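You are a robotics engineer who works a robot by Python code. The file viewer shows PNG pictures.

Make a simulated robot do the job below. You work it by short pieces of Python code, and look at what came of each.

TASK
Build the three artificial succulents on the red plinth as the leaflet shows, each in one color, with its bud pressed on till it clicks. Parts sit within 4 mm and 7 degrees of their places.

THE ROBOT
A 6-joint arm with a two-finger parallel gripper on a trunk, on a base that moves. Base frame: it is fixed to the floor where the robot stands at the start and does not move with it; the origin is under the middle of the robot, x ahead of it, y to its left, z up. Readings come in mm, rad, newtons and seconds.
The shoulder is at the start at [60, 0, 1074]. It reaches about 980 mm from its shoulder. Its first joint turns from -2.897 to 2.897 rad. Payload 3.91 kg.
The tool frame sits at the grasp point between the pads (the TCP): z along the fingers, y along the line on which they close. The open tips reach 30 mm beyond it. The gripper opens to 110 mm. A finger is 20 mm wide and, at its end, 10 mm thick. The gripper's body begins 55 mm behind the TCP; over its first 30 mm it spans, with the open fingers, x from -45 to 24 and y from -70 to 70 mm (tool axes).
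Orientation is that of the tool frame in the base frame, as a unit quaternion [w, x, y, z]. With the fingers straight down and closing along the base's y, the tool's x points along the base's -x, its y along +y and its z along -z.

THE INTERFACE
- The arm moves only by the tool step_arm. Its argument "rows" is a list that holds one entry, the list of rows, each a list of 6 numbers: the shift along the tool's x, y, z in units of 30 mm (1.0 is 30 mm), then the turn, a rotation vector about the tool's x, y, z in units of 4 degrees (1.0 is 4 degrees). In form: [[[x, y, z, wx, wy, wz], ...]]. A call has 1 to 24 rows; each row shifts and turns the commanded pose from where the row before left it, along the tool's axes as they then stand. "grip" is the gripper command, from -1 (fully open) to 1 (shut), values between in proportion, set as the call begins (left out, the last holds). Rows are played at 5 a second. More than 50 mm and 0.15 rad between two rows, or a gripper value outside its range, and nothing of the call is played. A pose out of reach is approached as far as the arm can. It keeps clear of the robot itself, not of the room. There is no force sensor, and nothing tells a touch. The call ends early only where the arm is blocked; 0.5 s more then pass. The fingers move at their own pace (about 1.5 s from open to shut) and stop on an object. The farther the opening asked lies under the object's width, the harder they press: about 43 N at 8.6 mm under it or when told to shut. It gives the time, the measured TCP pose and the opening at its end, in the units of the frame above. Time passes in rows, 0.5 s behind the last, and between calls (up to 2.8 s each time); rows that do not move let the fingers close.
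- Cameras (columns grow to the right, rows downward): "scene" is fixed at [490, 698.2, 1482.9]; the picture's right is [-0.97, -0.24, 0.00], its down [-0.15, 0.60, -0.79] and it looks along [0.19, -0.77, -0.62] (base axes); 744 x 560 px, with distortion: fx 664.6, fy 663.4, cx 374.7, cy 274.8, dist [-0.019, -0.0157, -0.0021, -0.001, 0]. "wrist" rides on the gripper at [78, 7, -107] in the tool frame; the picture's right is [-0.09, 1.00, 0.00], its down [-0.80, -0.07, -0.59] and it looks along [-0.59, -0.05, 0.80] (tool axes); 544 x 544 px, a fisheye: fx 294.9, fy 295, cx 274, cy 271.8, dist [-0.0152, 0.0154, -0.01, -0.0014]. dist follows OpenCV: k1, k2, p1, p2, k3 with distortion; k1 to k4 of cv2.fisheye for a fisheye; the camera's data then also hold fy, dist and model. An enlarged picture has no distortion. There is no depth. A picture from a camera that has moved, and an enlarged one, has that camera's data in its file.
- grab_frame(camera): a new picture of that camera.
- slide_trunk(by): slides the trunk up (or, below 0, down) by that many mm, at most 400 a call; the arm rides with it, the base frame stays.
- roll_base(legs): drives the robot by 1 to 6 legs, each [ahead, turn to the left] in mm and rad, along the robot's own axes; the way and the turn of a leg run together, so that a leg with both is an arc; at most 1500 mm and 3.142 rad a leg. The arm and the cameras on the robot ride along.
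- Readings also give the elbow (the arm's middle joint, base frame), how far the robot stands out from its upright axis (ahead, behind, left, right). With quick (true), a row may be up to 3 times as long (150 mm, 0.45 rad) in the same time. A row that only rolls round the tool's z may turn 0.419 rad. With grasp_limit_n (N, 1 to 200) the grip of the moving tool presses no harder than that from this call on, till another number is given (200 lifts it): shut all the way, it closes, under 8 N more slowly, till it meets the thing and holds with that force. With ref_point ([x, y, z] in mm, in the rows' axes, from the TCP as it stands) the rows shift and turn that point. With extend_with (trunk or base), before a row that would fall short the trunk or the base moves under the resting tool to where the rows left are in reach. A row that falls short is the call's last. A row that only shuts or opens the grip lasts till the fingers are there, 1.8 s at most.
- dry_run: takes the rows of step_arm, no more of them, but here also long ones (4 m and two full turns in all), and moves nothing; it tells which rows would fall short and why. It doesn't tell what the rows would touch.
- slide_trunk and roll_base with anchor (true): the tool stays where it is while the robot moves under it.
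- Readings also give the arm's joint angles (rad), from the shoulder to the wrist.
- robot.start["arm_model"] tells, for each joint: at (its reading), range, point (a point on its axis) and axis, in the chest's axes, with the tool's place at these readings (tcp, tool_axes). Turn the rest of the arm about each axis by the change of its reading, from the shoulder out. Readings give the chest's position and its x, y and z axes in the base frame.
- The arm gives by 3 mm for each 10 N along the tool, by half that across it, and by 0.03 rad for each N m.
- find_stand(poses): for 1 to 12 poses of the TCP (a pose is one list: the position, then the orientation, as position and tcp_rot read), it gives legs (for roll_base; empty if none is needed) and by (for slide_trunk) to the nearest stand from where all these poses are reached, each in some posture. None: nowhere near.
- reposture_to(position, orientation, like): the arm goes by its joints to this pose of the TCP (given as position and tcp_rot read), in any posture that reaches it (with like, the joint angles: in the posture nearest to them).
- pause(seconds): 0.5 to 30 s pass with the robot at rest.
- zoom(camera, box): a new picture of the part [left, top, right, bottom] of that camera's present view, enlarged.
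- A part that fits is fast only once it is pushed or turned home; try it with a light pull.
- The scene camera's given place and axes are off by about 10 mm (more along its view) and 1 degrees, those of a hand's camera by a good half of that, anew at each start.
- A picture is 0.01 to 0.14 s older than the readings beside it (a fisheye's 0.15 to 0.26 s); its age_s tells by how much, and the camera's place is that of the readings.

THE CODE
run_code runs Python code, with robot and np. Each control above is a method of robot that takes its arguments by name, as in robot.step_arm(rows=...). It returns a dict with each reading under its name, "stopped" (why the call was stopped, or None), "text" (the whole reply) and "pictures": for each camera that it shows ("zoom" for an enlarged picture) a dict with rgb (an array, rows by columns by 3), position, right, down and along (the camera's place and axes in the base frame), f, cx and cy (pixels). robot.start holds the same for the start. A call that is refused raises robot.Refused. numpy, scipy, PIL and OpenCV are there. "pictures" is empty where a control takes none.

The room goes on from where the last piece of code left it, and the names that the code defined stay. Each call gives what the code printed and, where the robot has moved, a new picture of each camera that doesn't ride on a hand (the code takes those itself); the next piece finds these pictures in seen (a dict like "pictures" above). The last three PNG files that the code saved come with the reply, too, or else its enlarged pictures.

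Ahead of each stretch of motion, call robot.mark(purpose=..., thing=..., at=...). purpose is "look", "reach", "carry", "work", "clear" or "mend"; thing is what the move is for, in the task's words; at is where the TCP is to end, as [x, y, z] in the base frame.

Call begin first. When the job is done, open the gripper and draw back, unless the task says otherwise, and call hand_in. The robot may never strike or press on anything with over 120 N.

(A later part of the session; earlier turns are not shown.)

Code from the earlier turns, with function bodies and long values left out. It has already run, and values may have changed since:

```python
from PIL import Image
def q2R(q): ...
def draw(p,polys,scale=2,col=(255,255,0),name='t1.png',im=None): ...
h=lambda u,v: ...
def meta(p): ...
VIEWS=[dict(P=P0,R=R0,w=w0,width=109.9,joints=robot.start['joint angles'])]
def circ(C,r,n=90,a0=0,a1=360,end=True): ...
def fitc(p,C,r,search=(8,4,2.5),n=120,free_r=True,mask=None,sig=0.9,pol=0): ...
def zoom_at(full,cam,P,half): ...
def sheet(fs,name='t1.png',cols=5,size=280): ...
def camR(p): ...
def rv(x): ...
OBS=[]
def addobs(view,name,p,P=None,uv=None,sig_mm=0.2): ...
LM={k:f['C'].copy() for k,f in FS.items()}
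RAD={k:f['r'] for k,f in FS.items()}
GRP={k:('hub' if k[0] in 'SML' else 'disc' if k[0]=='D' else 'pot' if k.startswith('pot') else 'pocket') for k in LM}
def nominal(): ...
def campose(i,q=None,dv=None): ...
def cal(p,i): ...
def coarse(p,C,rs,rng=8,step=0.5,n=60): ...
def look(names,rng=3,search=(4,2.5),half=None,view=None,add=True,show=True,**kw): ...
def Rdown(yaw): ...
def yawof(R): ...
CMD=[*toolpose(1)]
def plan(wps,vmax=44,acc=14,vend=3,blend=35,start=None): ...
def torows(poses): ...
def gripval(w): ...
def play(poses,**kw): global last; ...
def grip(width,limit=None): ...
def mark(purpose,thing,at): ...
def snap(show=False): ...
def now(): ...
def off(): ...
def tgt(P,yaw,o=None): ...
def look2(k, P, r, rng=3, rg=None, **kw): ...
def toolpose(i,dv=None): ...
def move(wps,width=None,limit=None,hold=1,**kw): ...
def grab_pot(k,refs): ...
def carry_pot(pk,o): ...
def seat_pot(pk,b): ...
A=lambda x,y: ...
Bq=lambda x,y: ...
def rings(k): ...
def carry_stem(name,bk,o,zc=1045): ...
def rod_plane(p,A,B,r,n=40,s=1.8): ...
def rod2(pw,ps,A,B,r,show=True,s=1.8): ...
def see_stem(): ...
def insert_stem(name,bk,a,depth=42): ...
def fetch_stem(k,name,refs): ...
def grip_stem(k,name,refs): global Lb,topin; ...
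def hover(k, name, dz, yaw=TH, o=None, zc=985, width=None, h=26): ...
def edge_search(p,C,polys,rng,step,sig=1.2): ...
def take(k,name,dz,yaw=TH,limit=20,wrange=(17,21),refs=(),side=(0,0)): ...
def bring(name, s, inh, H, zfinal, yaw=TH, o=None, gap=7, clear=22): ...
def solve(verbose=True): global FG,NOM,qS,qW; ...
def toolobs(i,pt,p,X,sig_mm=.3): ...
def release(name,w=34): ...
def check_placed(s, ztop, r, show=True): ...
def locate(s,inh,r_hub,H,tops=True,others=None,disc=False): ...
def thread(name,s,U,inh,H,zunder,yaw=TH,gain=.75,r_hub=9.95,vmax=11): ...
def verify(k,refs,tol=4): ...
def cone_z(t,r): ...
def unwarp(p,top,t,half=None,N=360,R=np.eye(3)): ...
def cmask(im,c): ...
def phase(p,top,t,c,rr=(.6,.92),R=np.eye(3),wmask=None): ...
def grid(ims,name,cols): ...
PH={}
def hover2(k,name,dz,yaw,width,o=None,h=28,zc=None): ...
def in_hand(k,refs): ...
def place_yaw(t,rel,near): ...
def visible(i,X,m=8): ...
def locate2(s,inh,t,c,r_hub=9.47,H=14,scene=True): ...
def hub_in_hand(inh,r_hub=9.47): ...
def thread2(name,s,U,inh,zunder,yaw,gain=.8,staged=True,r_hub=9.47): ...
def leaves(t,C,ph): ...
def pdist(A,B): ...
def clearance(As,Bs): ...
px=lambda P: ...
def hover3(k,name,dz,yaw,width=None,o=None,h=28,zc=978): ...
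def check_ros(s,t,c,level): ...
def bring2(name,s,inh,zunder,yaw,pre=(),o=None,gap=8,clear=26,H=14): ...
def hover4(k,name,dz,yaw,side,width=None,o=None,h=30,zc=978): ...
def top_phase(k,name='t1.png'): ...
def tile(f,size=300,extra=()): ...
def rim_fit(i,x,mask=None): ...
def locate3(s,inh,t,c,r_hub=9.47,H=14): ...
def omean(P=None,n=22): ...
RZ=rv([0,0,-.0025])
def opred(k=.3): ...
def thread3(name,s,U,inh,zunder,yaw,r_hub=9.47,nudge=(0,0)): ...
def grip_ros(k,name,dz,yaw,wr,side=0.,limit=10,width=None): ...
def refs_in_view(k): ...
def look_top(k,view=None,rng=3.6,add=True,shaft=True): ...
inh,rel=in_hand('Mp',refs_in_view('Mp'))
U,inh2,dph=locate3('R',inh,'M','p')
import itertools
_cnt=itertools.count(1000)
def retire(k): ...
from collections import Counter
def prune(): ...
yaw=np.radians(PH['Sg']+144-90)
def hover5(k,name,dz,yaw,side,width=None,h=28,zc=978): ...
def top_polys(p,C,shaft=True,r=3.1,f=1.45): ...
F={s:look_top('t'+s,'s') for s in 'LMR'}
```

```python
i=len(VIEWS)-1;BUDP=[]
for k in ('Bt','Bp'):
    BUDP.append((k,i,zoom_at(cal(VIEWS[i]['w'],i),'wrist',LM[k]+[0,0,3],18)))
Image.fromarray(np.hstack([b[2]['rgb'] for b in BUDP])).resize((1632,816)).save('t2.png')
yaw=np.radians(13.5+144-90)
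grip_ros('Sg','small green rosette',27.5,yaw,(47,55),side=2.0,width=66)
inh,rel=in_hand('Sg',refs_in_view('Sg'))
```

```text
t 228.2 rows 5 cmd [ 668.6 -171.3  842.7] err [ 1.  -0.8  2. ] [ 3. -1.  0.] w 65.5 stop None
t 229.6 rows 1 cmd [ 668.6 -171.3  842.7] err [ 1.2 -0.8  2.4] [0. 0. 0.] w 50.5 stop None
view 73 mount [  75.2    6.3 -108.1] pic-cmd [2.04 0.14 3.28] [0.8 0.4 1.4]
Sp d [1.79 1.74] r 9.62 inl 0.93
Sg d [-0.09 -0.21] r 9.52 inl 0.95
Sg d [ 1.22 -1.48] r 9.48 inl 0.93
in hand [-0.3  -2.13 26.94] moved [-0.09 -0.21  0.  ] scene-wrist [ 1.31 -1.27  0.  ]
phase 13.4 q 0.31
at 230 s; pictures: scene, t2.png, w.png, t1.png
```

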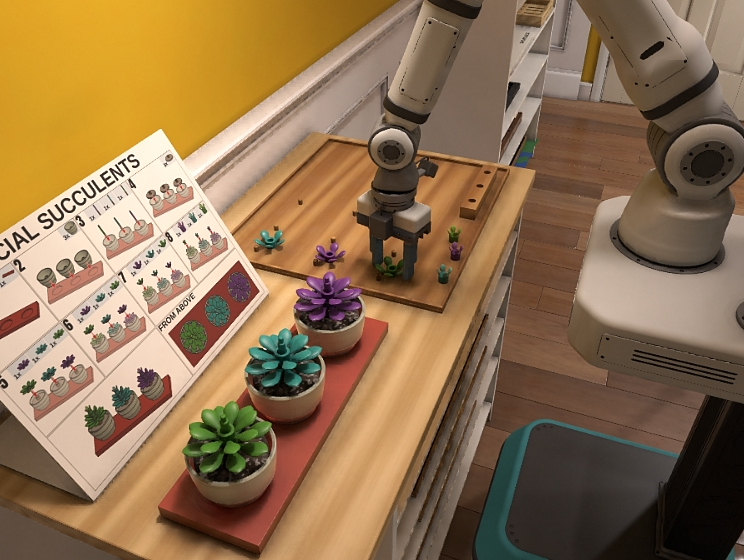

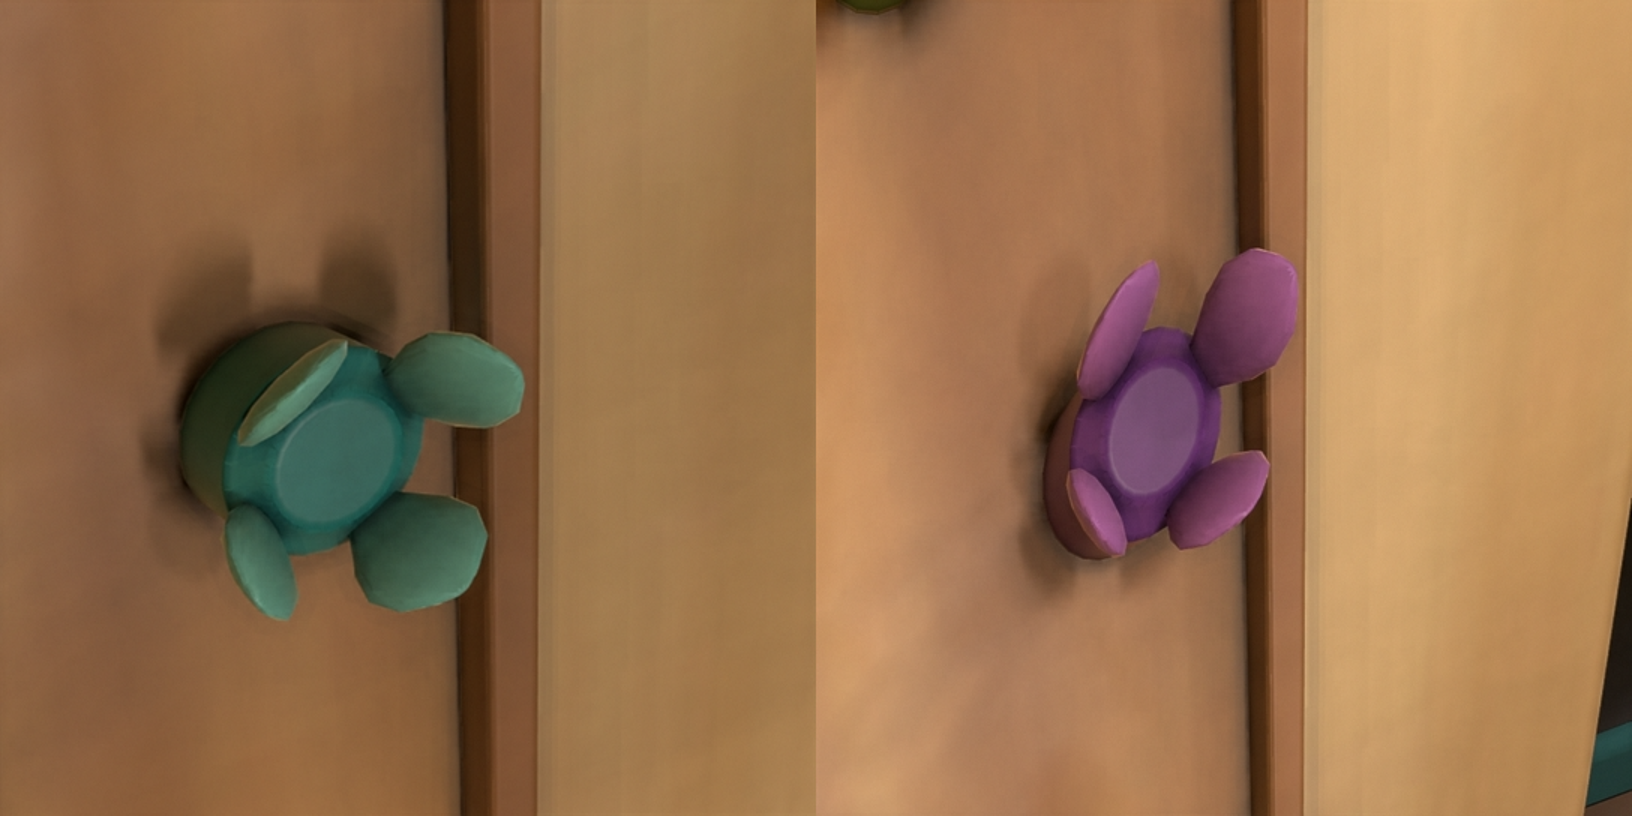

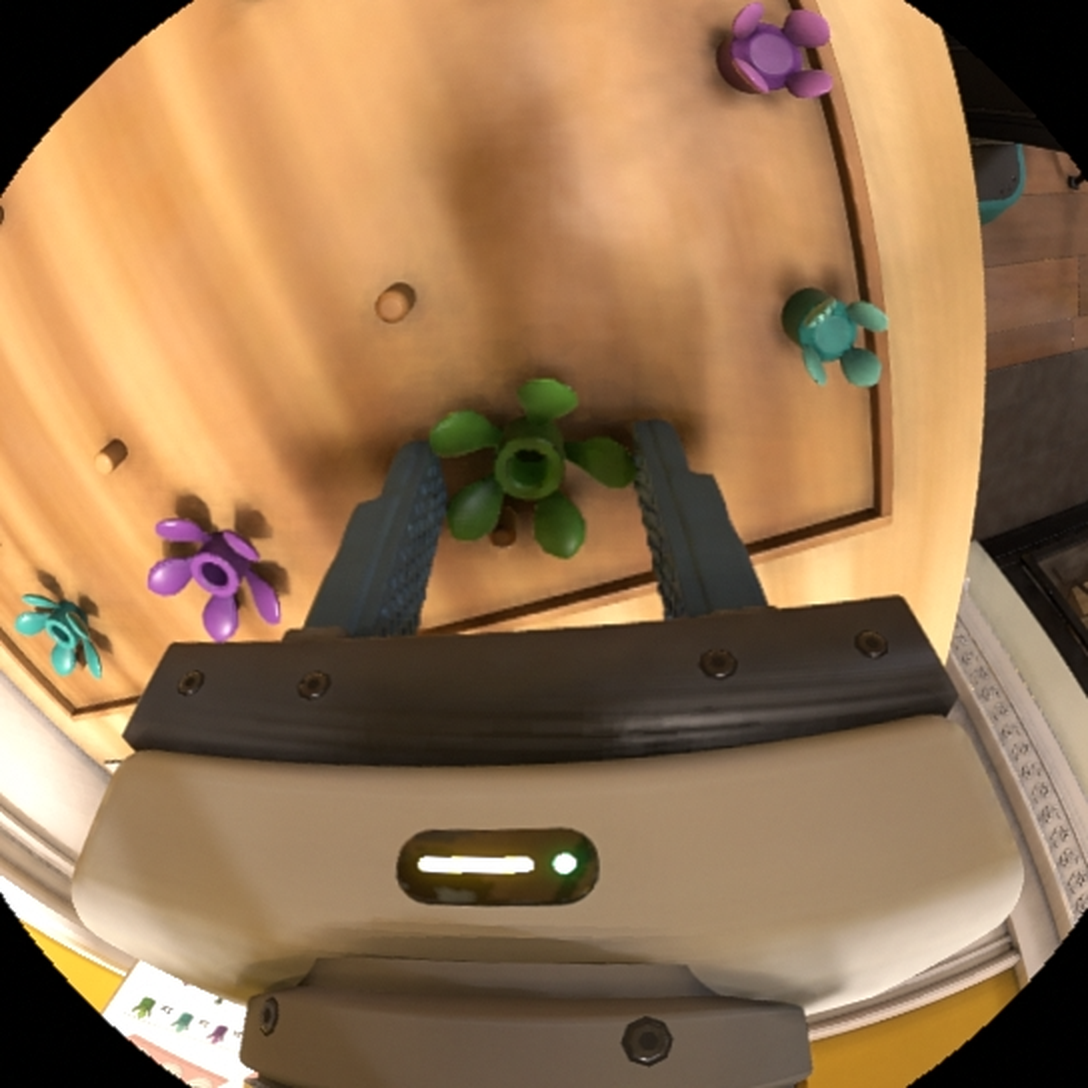

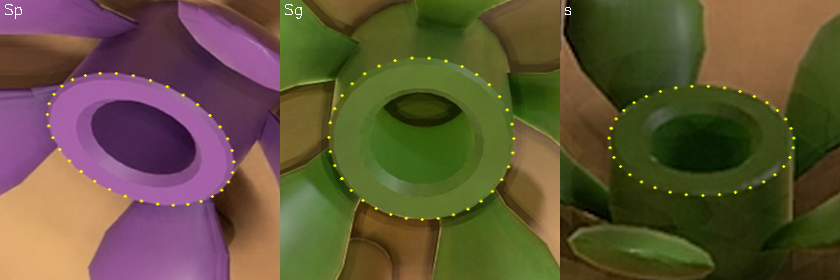

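```python
def tilt_check(inh):
    i=len(VIEWS)-1;P,R=now();X=P+R@inh;p=cal(zoom_at(cal(VIEWS[i]['w'],i),'wrist',X,14),i)
    top,_=edge_search(p,X,[(circ([0,0,0],6.5,60),1),(circ([0,0,-1.2],5.3,60),1)],1.2,.06)
    az=np.degrees(np.arctan2(-R[1,0],-R[0,0]));po=[(circ([0,0,-12.8],5.3,30,az-42,az+42),1)]
    bot,_=edge_search(p,top,po,1.5,.06);t=R.T@(bot-top);print('hub top in hand',(R.T@(top-P)).round(2),'tilt deg',np.degrees(t[:2]/12).round(1))
    draw(p,[circ(top,6.5),circ(top-[0,0,1.2],5.3),po[0][0]+top],name='t3.png',scale=1.3)
yaw=place_yaw('S',rel,yaw);print(np.degrees(yaw))
bring2('small green rosette','L',inh,LM['bL'][2]+52,yaw,o=(omean(LM['tL']),RZ))
U,inh2,dph=locate3('L',inh,'S','g');tilt_check(inh2)
```

```text
67.67721669136039
t 233.2 rows 17 cmd [758.4 276.9 978.3] err [ 2.1 -1.6  3. ] [ 0.  0. -3.] w 50.5 stop None
view 74 mount [  76.6    4.9 -106.6] pic-cmd [ 3.27 -1.61  3.03] [ 0.7  0.7 -2.1]
rL d [-0.27  0.67] inl 0.32
in hand now [-0.36 -2.03 26.94] change [-0.05  0.1   0.  ] r 9.52
scene says [-0.02 -1.44  0.  ] inl 0.79
fused shift [-0.4  -0.64  0.82]
underside - stem top [ 1.21 -2.4   8.36] tilt [-0.5  0.3] off [ 3.48 -2.08  2.93] dv [ 0.23 -0.47 -0.1 ] turn needed 0.1 q 0.3
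hub top in hand [-0.73 -2.14 26.94] tilt deg [0.6 0.7]
at 233 s; pictures: scene, t2.png, t1.png, t3.png
```

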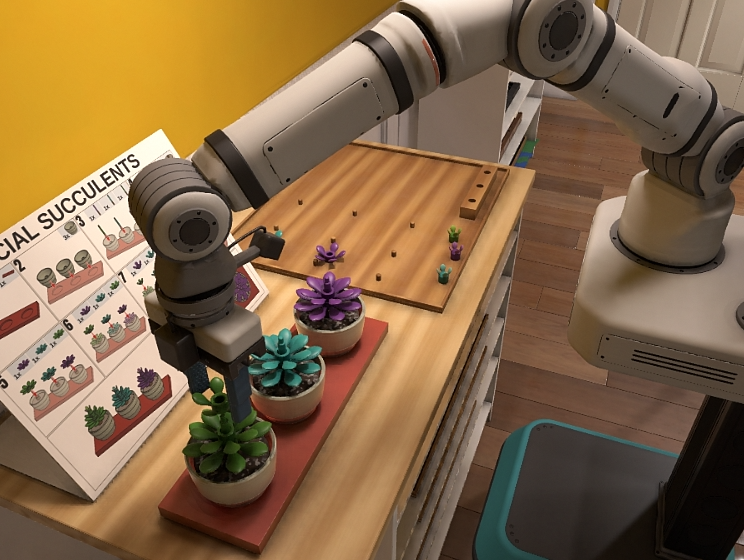

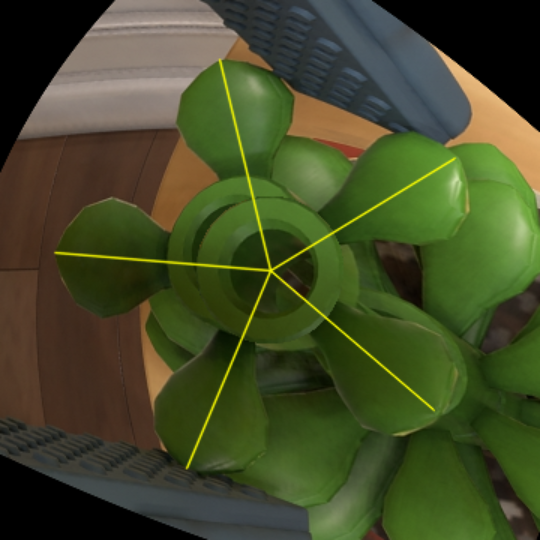

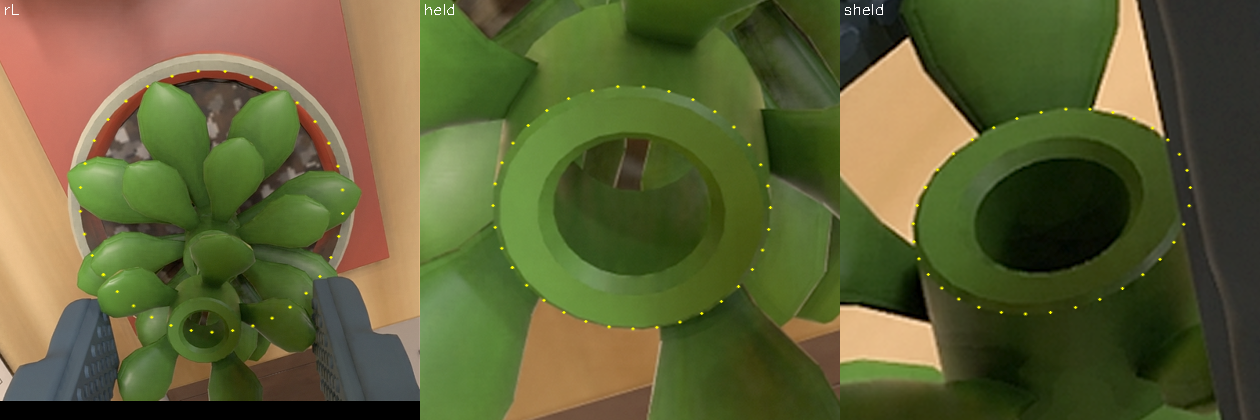

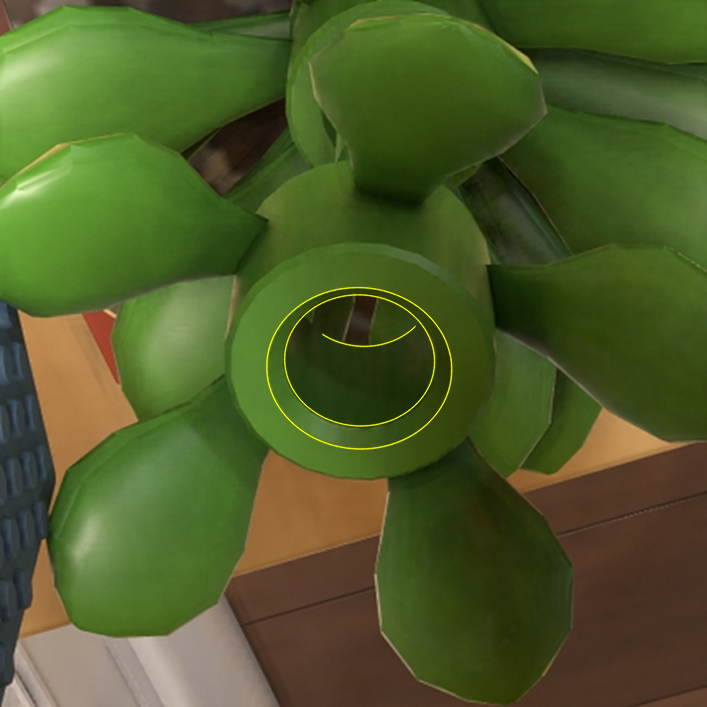

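```python
yaw=yawof(now()[1])
thread3('small green rosette','L',U+[.1,.2,0],inh2,LM['bL'][2]+52-.3,yaw,nudge=(-.3,-.6))
```

```text
t 234.6 rows 5 cmd [758.  278.1 956. ] err [ 3.3 -2.1  2.4] [ 0.  0. -3.] w 50.5 stop None
view 75 mount [  76.3    7.3 -106.4] pic-cmd [ 3.42 -1.51  2.36] [ 0.4  0.  -2.6]
slip at shoulder [ 0.04  0.02 -0.  ] off [ 3.42 -1.51  2.36] predicted [ 2.53 -1.05  3.41]
t 235.7 rows 4 cmd [757.7 277.5 945.8] err [ 3.4 -1.4  3.3] [ 0.  0. -3.] w 50.5 stop None
view 76 mount [  77.7    6.3 -108.3] pic-cmd [ 3.56 -1.64  4.23] [ 0.7  1.7 -2. ]
slip [0.02 0.05 0.  ] tool - target [ 1.04 -0.58  0.82] off [ 3.56 -1.64  4.23]
at 236 s; pictures: scene, t1.png
```

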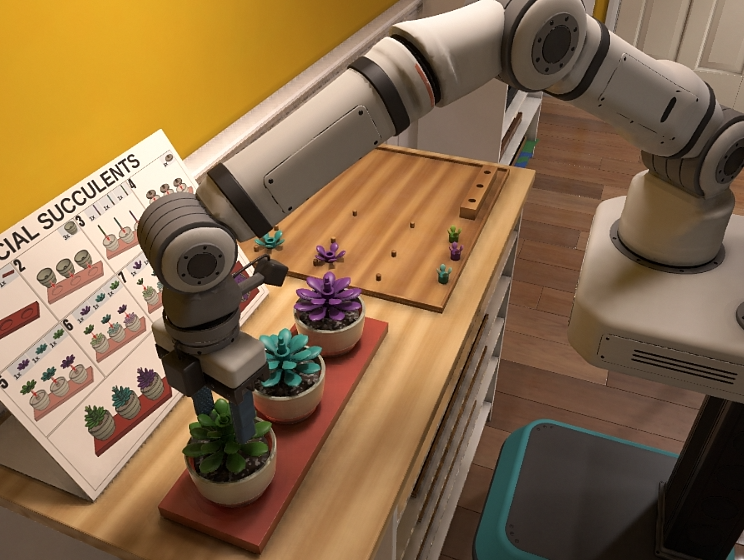

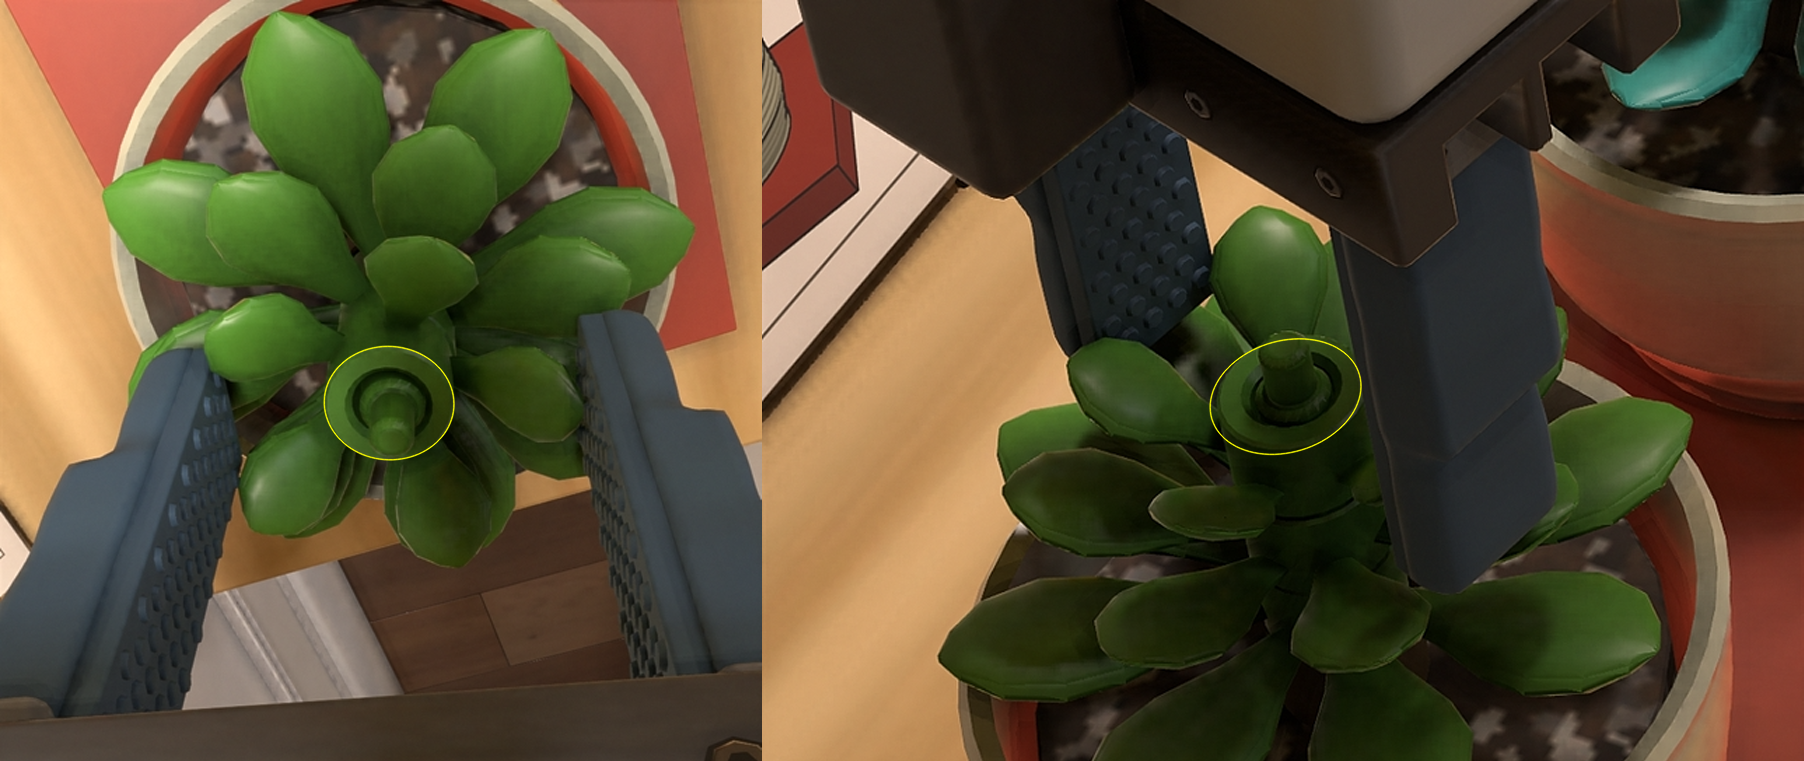

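```python
import inspect
print(now(), CMD)
for k in LM: print(k, np.round(LM[k],1), RAD.get(k))
```

```text
(array([761.30874521, 275.82293094, 950.00108995]), array([[-3.78992168e-01, -9.25398321e-01, -1.69827035e-03],
       [-9.25399879e-01,  3.78991573e-01,  6.72022841e-04],
       [ 2.17413427e-05,  1.82627057e-03, -9.99998332e-01]])) [array([757.74767243, 277.45850746, 945.76998106]), array([[-0.37716094, -0.92614774,  0.        ],
       [-0.92614774,  0.37716094,  0.        ],
       [ 0.        ,  0.        , -1.        ]])]
St [ 899.5 -206.7  818.1] 9.450126184808505
Mg [ 888.5 -278.3  818.1] 9.520313909661484
Lt [ 894.1 -358.   818.7] 9.409352851778584
Sp [ 785.8 -189.6  818.1] 9.412517391550358
Mp [ 774.5 -262.1  818. ] 9.411575046136406
Lg [ 779.9 -341.3  819.2] 9.458573424328733
Sg [ 672.3 -172.5  818.1] 9.476043433480275
Mt [ 660.7 -244.6  818. ] 9.433752234677405
Lp [ 666.8 -324.8  818.1] 9.482837825579294
D1 [ 651.4 -432.   827.8] 9.947156786533135
D2 [ 765.1 -448.5  827.7] 9.917212447118454
D3 [ 878.8 -465.   827.6] 10.048832429424767
pot1 [ 636.2 -535.3  870.1] 46.3
pot2 [ 687.4 -534.1  870.7] 46
pot3 [ 863.4 -568.4  870.3] 46.3
pL [761.7 274.9 819.6] 37.57650827620657
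pM [742.2 146.5 819.6] 37.44118279311201
pR [722.9  18.8 819.6] 37.29547749369768
pot1_tray [ 636.2 -535.3  870.1] None
pot1_5 [ 636.1 -535.6  870.3] 46.3
boss5 [765.  270.2 882.3] 11.5
rim5 [764.7 270.1 902.2] 46
boss6 [761.9 274.8 858.2] 11.5
pot2_8 [ 750.  -551.9  870.2] 46.3
pot2_10 [ 687.3 -534.3  870.3] 46
bL [762.1 274.1 857.4] 7.8
boss11 [740.6 147.6 880.4] 11.5
boss12 [743.4 146.5 858.2] 11.5
pot3_14 [ 863.6 -568.7  870.3] 46.3
bM [743.5 145.9 857.4] 7.8
boss15 [725.5  20.3 878.2] 11.5
boss16 [722.6  17.6 857.7] 11.5
topt [ 550.1 -523.1  922. ] 2.0
holet [ 550.  -522.5  828.1] 7
topg [ 558.9 -464.   922. ] 2.0
holeg [ 558.6 -463.7  827.9] 7
topp [ 567.4 -405.1  921.8] 2.0
holep [ 567.4 -404.4  827.9] 7
bR [722.7  17.6 857.4] 7.8
tL [762.3 276.1 932.8] 3.2
tM [744.  145.8 932.8] 3.2
tR [723.6  18.3 932.8] 3.2
rL [762.3 273.4 877.5] 46
rM [743.8 146.  877.5] 46
rR [722.6  17.9 877.5] 46
D1_31 [ 651.2 -431.6  828.1] 9.947156786533135
held [722.6  19.2 964.3] 9.95
tL_35 [762.4 273.2 932.8] 3.2
rL_35 [762.2 273.5 877.5] 46
D2_36 [ 764.9 -448.1  828.1] 9.917212447118454
tM_39 [744.  145.6 932.8] 3.2
rM_39 [743.7 146.  877.5] 46
D3_40 [ 878.8 -464.7  828.1] 10.048832429424767
tR_43 [722.6  18.3 932.8] 3.2
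rR_43 [722.7  17.8 877.5] 46
Lg_44 [ 780.6 -341.3  818.1] 9.458573424328733
held44 [762.4 272.4 956. ] 9.47
tL_48 [762.4 273.4 932.8] 3.2
hL [762.2 276.1 909.4] 9.47
Lt_49 [ 894.4 -357.9  818.1] 9.409352851778584
held49 [742.5 143.3 954.3] 9.47
Bg [ 586.4 -294.5  819.3] None
Bp [ 575.9 -242.4  819.3] None
Bt [ 586.9 -174.5  819.3] None
tM_53 [742.7 144.2 932.8] 3.2
hM [744.2 146.2 909.4] 9.47
Lp_54 [ 666.8 -324.7  818.1] 9.482837825579294
held54 [721.   17.1 952.9] 9.47
tR_58 [723.3  18.1 932.8] 3.2
hR [723.7  18.2 909.4] 9.47
tL_58 [762.2 273.6 932.8] 3.2
tM_58 [742.1 144.2 932.8] 3.2
Mg_59 [ 888.5 -278.3  818.1] 9.520313909661484
held59 [763.2 272.2 956.4] 9.47
tL_63 [762.  273.9 932.8] 3.2
hL_63 [762.3 273.9 895.4] 9.47
Mt_64 [ 660.6 -244.5  818.1] 9.433752234677405
tM_64 [742.2 144.4 932.8] 3.2
held64 [742.6 145.2 956.7] 9.47
tM_68 [742.3 144.4 932.8] 3.2
hM_68 [742.3 145.1 895.4] 9.47
Sg_68 [ 671.7 -171.9  818.1] 9.476043433480275
Sp_68 [ 785.3 -189.1  818.1] 9.412517391550358
St_68 [ 899.1 -206.2  818.1] 9.450126184808505
Mp_68 [ 774.3 -261.5  818.1] 9.411575046136406
Mp_69 [ 774.4 -262.   818.1] 9.411575046136406
tR_69 [723.8  18.4 932.8] 3.2
held69 [723.1  18.8 955.5] 9.47
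tR_1000 [723.6  18.4 932.8] 3.2
hR_1001 [723.7  18.5 895.4] 9.47
tR_1002 [723.7  18.3 932.8] 3.2
Sg_1003 [ 672.3 -172.5  818.1] 9.476043433480275
held74 [764.  274.3 954.3] 9.47
at 236 s; pictures: none, as the robot has not moved
```

```python
release('small green rosette',w=66)
k='St';name='small teal rosette';yaw=np.radians(31+144-90)
hover5(k,name,27.5,yaw,2.0)
F=verify(k,refs_in_view(k))
ph=top_phase(k)
check_ros('L','S','g',3)
```

```text
t 236.3 rows 1 cmd [757.7 277.5 945.8] err [ 3.6 -1.3  2.9] [ 0.  0. -3.] w 66.5 stop None
t 240.1 rows 18 cmd [ 895.8 -205.8  870.9] err [ 1.8 -2.2  2.2] [-2.  9. -4.] w 66.5 stop None
view 77 mount [  75.7    7.  -105.4] pic-cmd [ 2.11 -1.27  1.75] [-1.   6.4 -4.2]
St d [-0.06 -0.06] r 9.42 inl 0.95
Sp d [ 0.3  -0.05] r 9.42 inl 0.96
rel [-0.67 -1.94 54.77] off [ 2.06 -1.34  1.98]
phase 29.8 0.24
tL s d [ 0.1  -1.05] score 1.07
placed L S top z 923.5 expected 923.3 off axis [0.3 0. ] stem lean [0.13 1.64] angle err -8.5 q 0.04
at 240 s; pictures: scene, w.png, t1.png, t3.png
```

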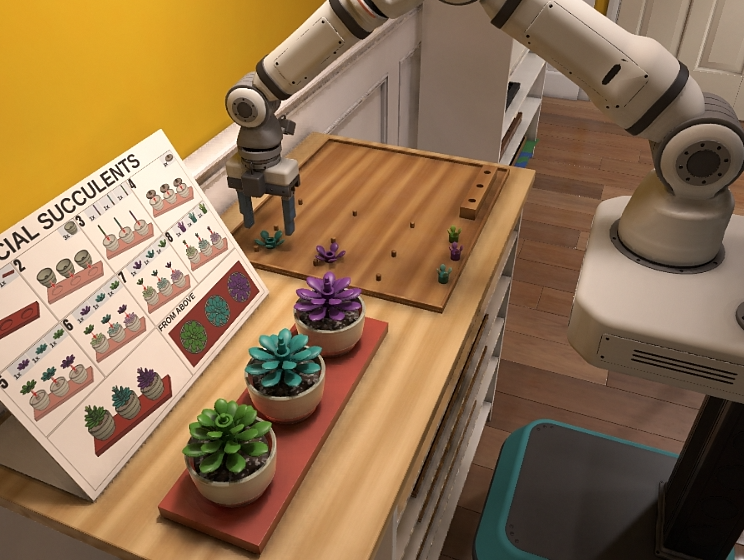

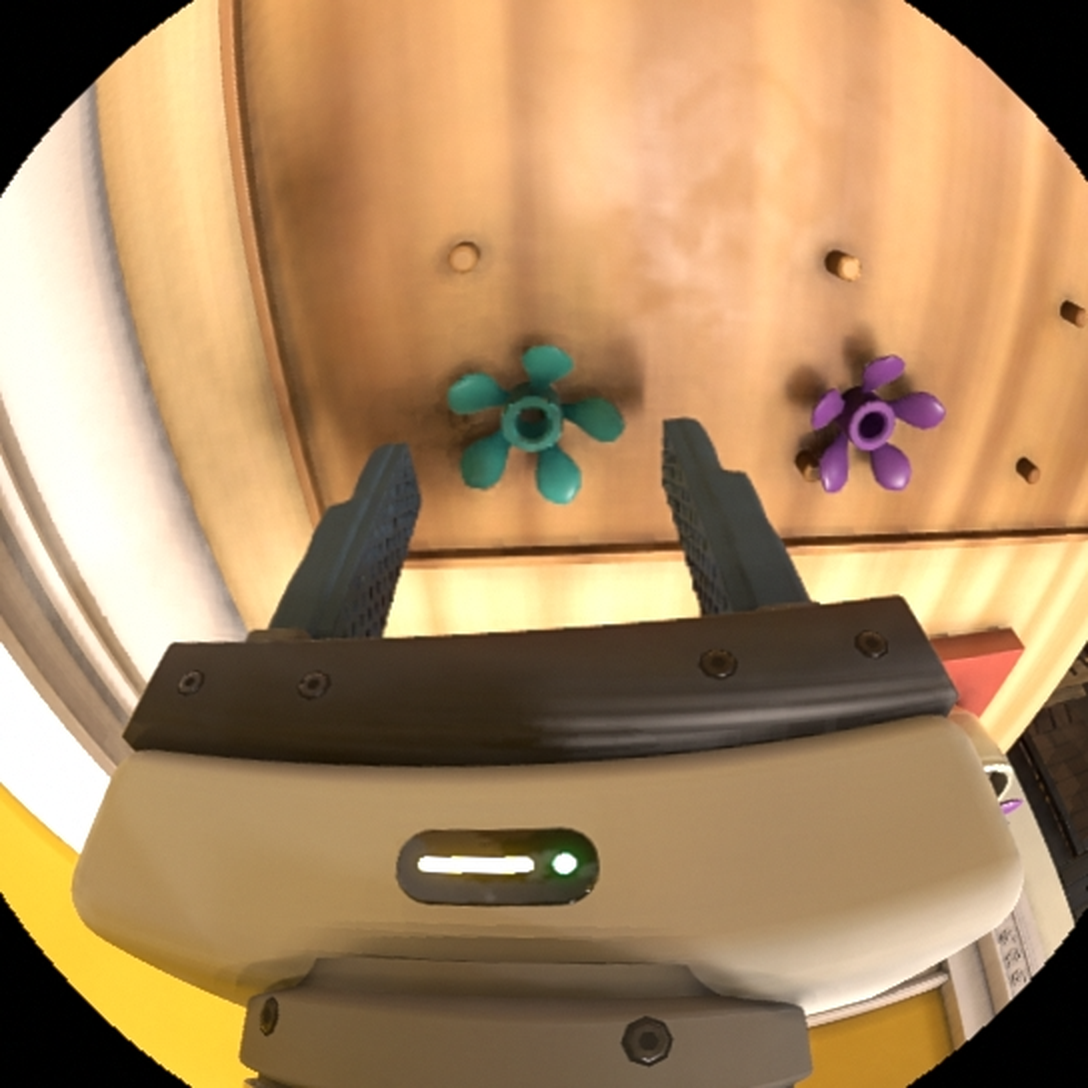

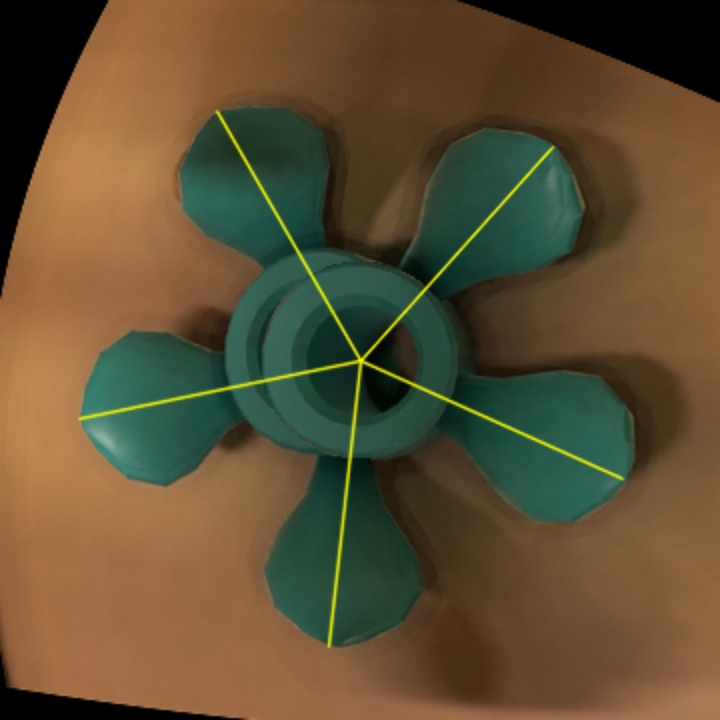

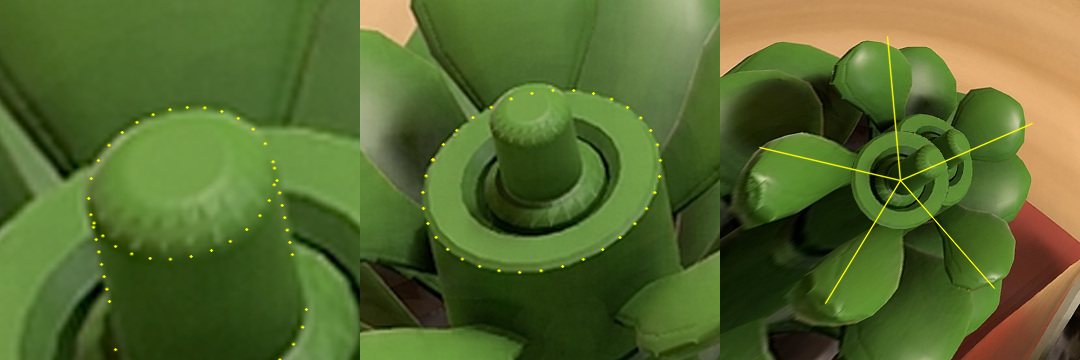

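```python
yaw=np.radians(30.2+144-90)
grip_ros(k,name,27.5,yaw,(47,55),side=2.0,width=66)
inh,rel=in_hand(k,refs_in_view(k))
yaw=place_yaw('S',rel,np.radians(67));print(np.degrees(yaw))
s='M';retire('t'+s);f=look_top('t'+s,'s');solve(False);print(LM['tM'],LM['pM'],LM['rM'])
```

```text
t 241.4 rows 5 cmd [ 895.6 -205.5  843. ] err [ 3.6 -2.   1.6] [-4.  7. -0.] w 66.5 stop None
t 243.0 rows 1 cmd [ 895.6 -205.5  843. ] err [ 3.6 -2.1  2.1] [-1.  1.  2.] w 50.4 stop None
view 78 mount [  75.4    9.6 -105.3] pic-cmd [ 2.61 -0.96  1.56] [0.  1.1 1.4]
Sp d [-0.39  1.16] r 9.54 inl 0.97
St d [0.83 0.23] r 9.5 inl 0.89
St d [ 0.56 -0.79] r 9.49 inl 0.87
in hand [-0.85 -2.01 26.03] moved [0.83 0.23 0.  ] scene-wrist [-0.26 -1.02  0.  ]
phase 29.0 q 0.17
68.8019716728556
tM s d [0. 0.] score 1.53
[743.95260823 145.77213584 932.7678084 ] [742.18945013 146.51670025 819.60987905] [743.76538663 145.98137389 877.4423882 ]
at 243 s; pictures: scene, w.png, t1.png
```

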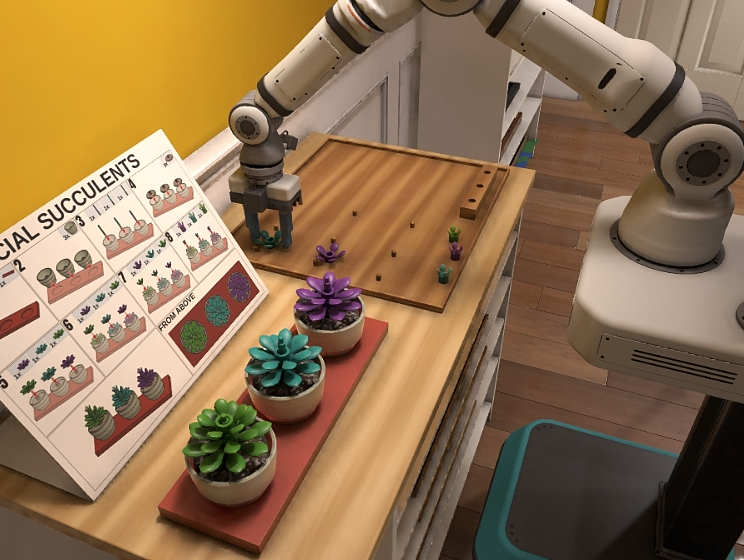

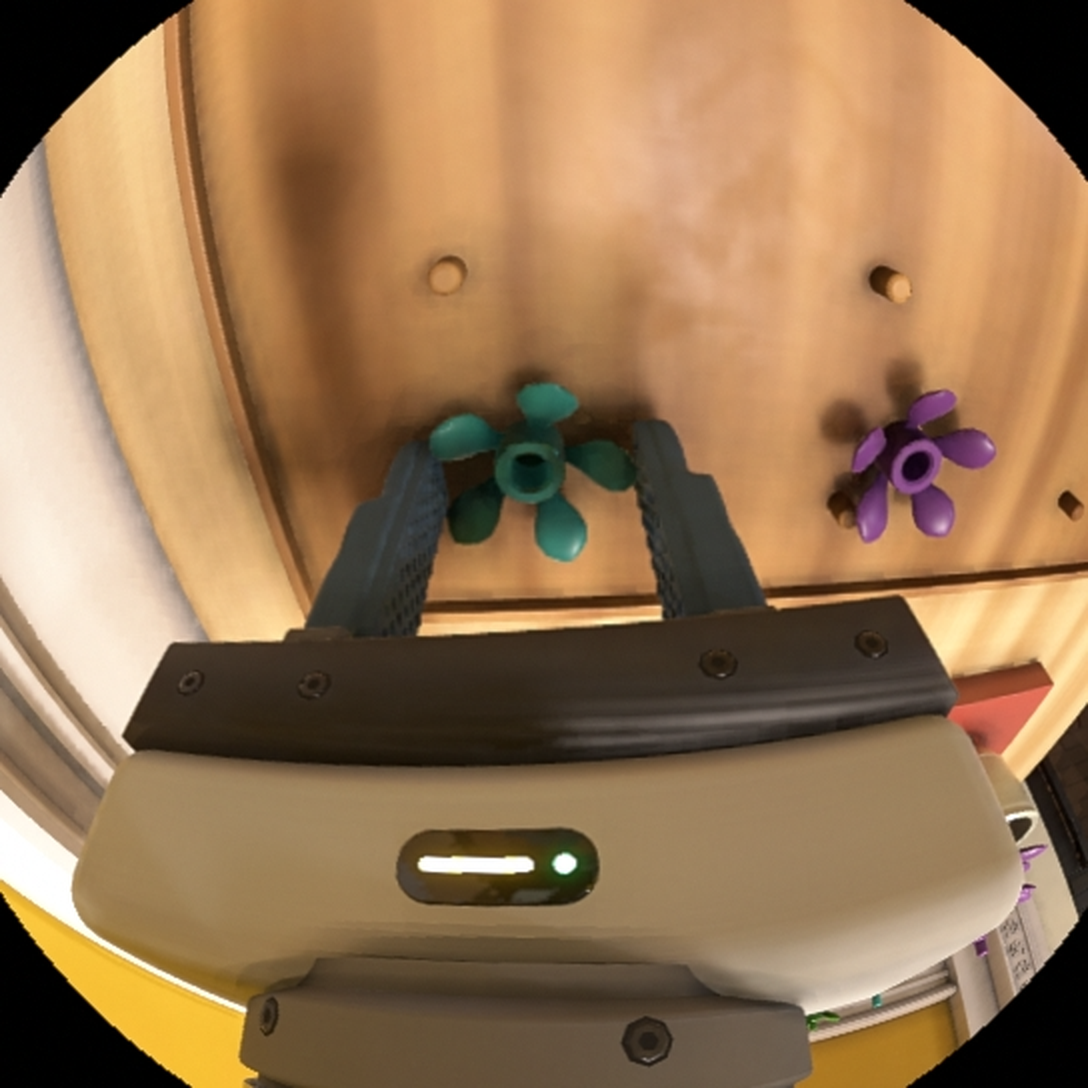

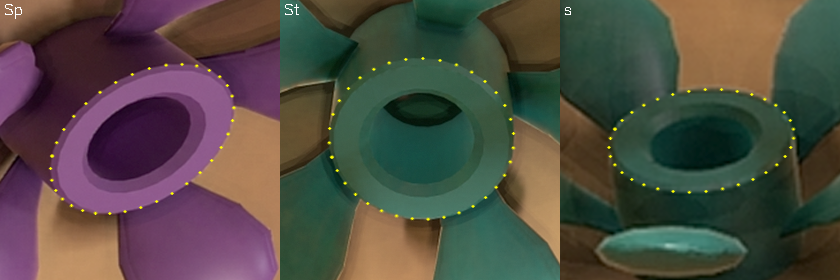

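```python
yaw=np.radians(68.0)
bring2(name,s,inh,LM['bL'][2]+52,yaw,o=(omean(LM['t'+s]),RZ))
U,inh2,dph=locate3(s,inh,'S','t')
tilt_check(inh2)
```

```text
t 246.1 rows 15 cmd [739.4 146.5 977.6] err [ 2.1 -0.8  2.1] [-2.  3. -7.] w 50.4 stop None
view 79 mount [  77.6    6.  -106.5] pic-cmd [ 2.53 -1.18  2.15] [-2.3  4.  -6. ]
rM d [-1.29 -1.29] inl 0.26
in hand now [-0.93 -2.02 26.03] change [-0.08 -0.01 -0.  ] r 9.5
scene says [-1.62 -0.63  0.  ] inl 0.88
fused shift [-1.16 -0.46  0.24]
underside - stem top [-0.08  0.13  7.6 ] tilt [-3.3 -1.6] off [ 3.51 -0.27  2.55] dv [0.99 0.9  0.4 ] turn needed -0.3 q 0.19
hub top in hand [-1.3  -2.13 26.03] tilt deg [0.9 0.6]
at 246 s; pictures: scene, t2.png, t1.png, t3.png
```

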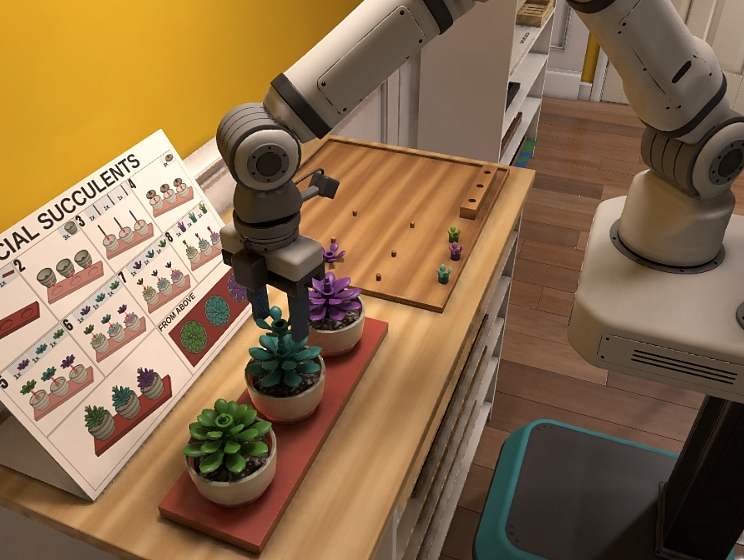

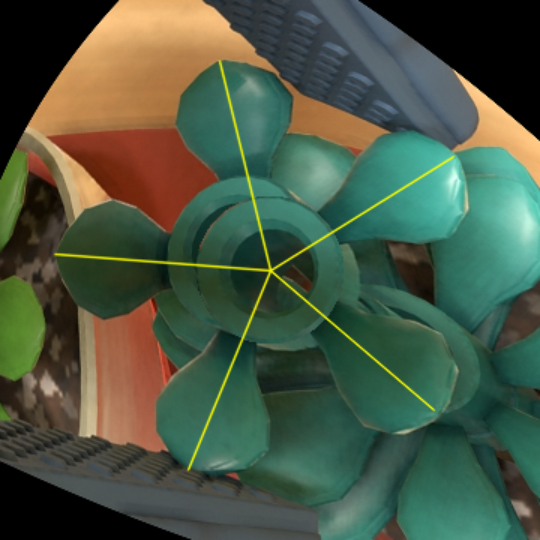

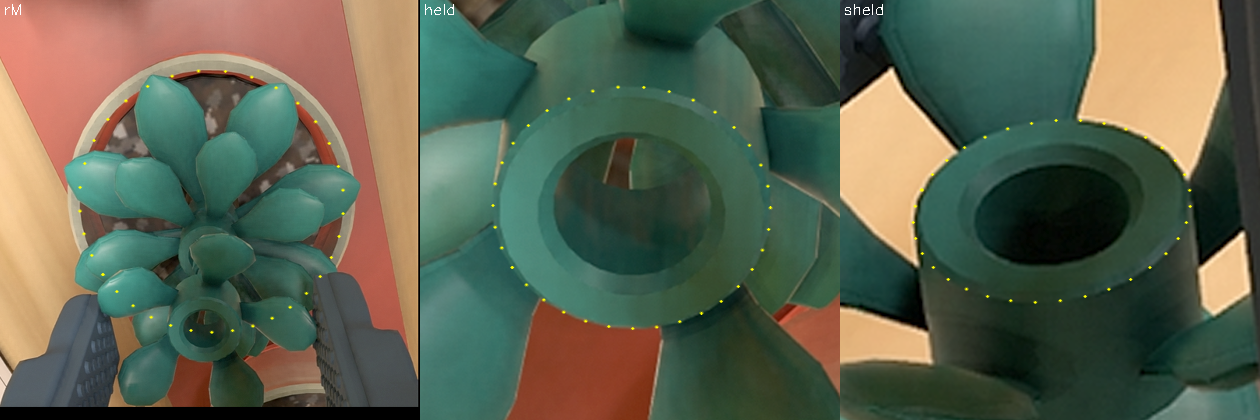

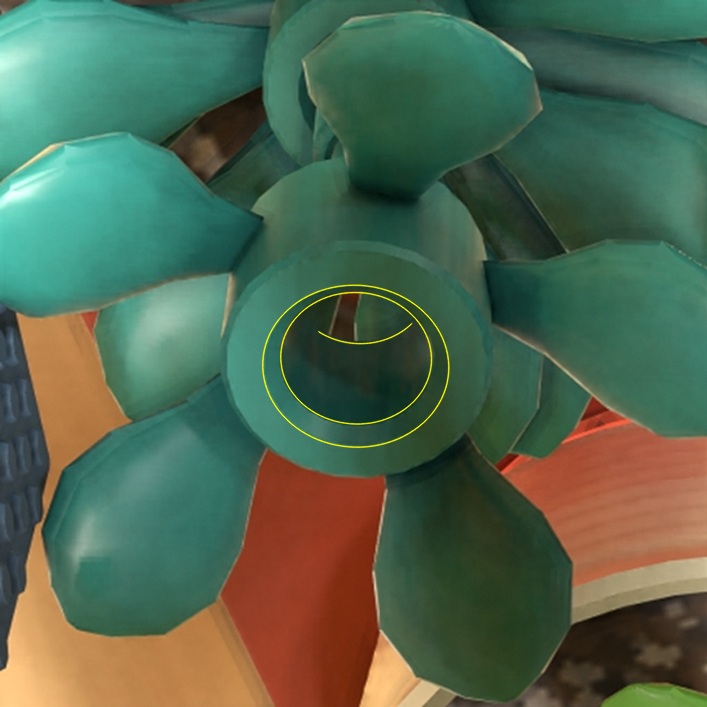

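```python
thread3(name,s,U,inh2,LM['bL'][2]+52-.3,yawof(now()[1])+np.radians(dph),nudge=(-.7,.3))
```

```text
t 247.6 rows 5 cmd [740.1 146.7 955.9] err [ 2.9 -0.6  1.7] [-2.  3.  1.] w 50.4 stop None
view 80 mount [  77.     7.4 -106.8] pic-cmd [ 2.85 -0.37  1.9 ] [-2.2  3.9  1.6]
slip at shoulder [0.01 0.02 0.  ] off [ 2.85 -0.37  1.9 ] predicted [ 2.81 -0.6   3.15]
t 248.5 rows 4 cmd [739.4 147.  945.6] err [ 4.3 -0.9  2.6] [-2.  3.  1.] w 50.4 stop None
view 81 mount [  78.4    8.7 -106.9] pic-cmd [ 3.37 -0.97  2.83] [-0.6  4.   2.4]
slip [0.01 0.01 0.  ] tool - target [ 0.56 -0.37 -0.32] off [ 3.37 -0.97  2.83]
at 249 s; pictures: scene, t1.png
```

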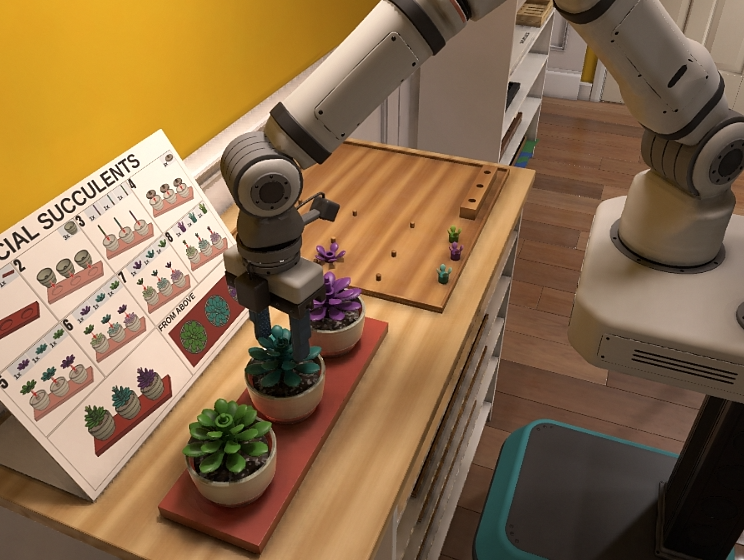

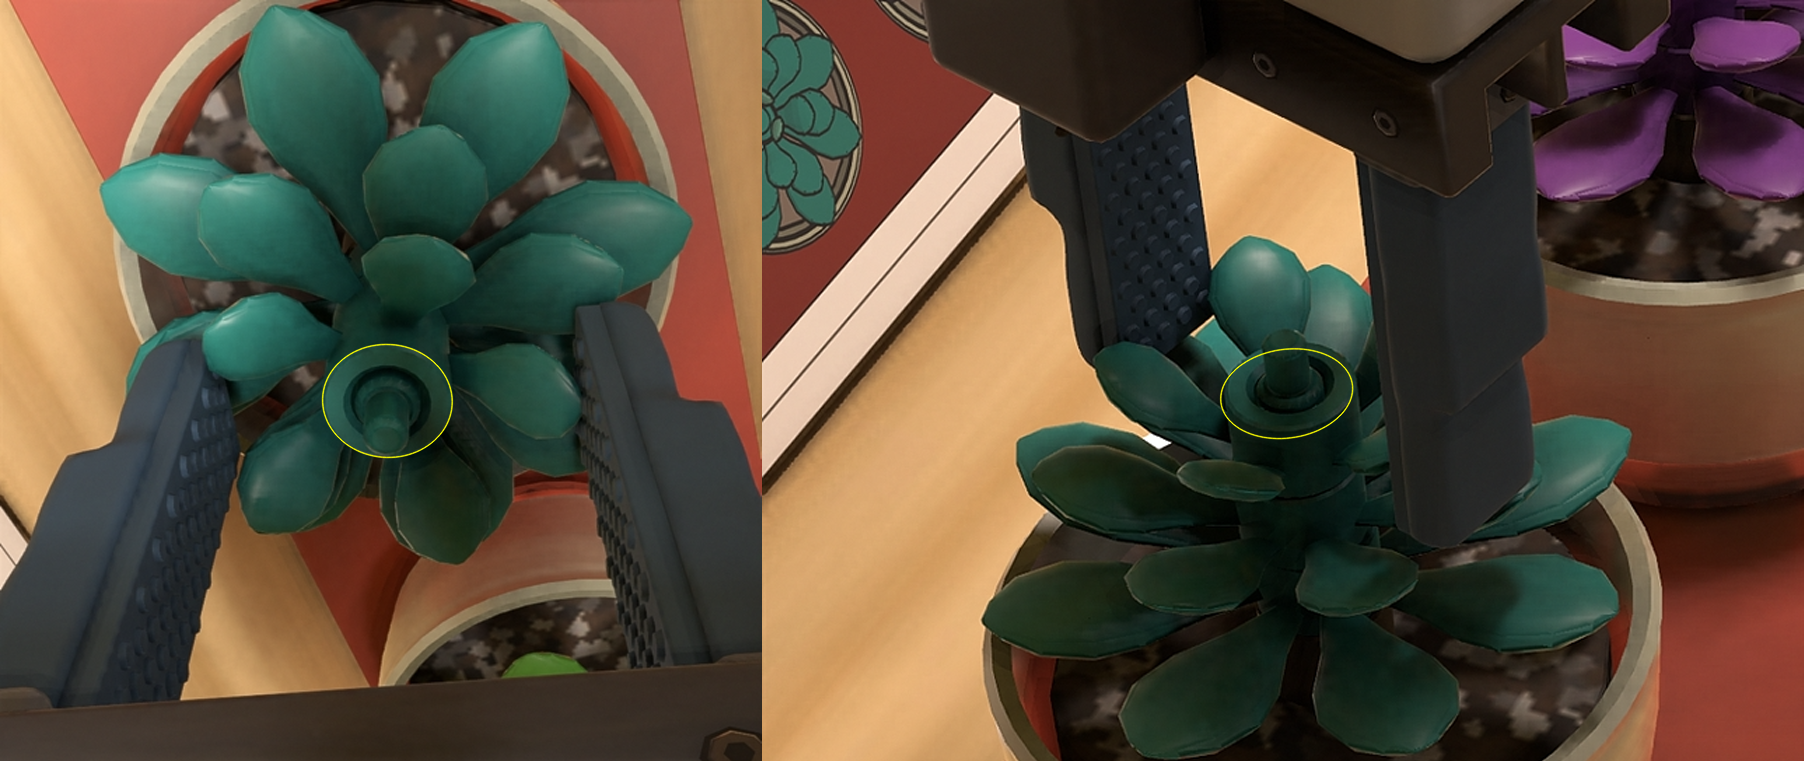

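```python
release('small teal rosette',w=66)
k='Sp';name='small purple rosette';yaw=np.radians(47.3+288-180-90)
hover5(k,name,27.5,yaw,-2.0)
F=verify(k,refs_in_view(k))
ph=top_phase(k)
check_ros('M','S','t',3)
```

```text
t 249.3 rows 1 cmd [739.4 147.  945.6] err [ 3.4 -0.9  1.1] [-1.  4.  1.] w 65.1 stop None
t 252.4 rows 14 cmd [ 785.5 -189.5  871. ] err [ 2.2 -1.4  1.9] [ 1.  3. -2.] w 65.1 stop None
view 82 mount [  76.2    7.3 -107.2] pic-cmd [ 2.33 -0.85  2.21] [ 0.4  4.5 -1.8]
Sp d [-0.52  0.83] r 9.53 inl 0.94
rel [-0.49  2.74 54.98] off [ 2.79 -1.47  2.07]
phase 47.3 0.31
tM s d [0.55 0.05] score 1.13
placed M S top z 923.6 expected 923.3 off axis [-0.1 -0.3] stem lean [ 0.77 -0.12] angle err -1.1 q 0.11
at 252 s; pictures: scene, w.png, t1.png, t3.png
```

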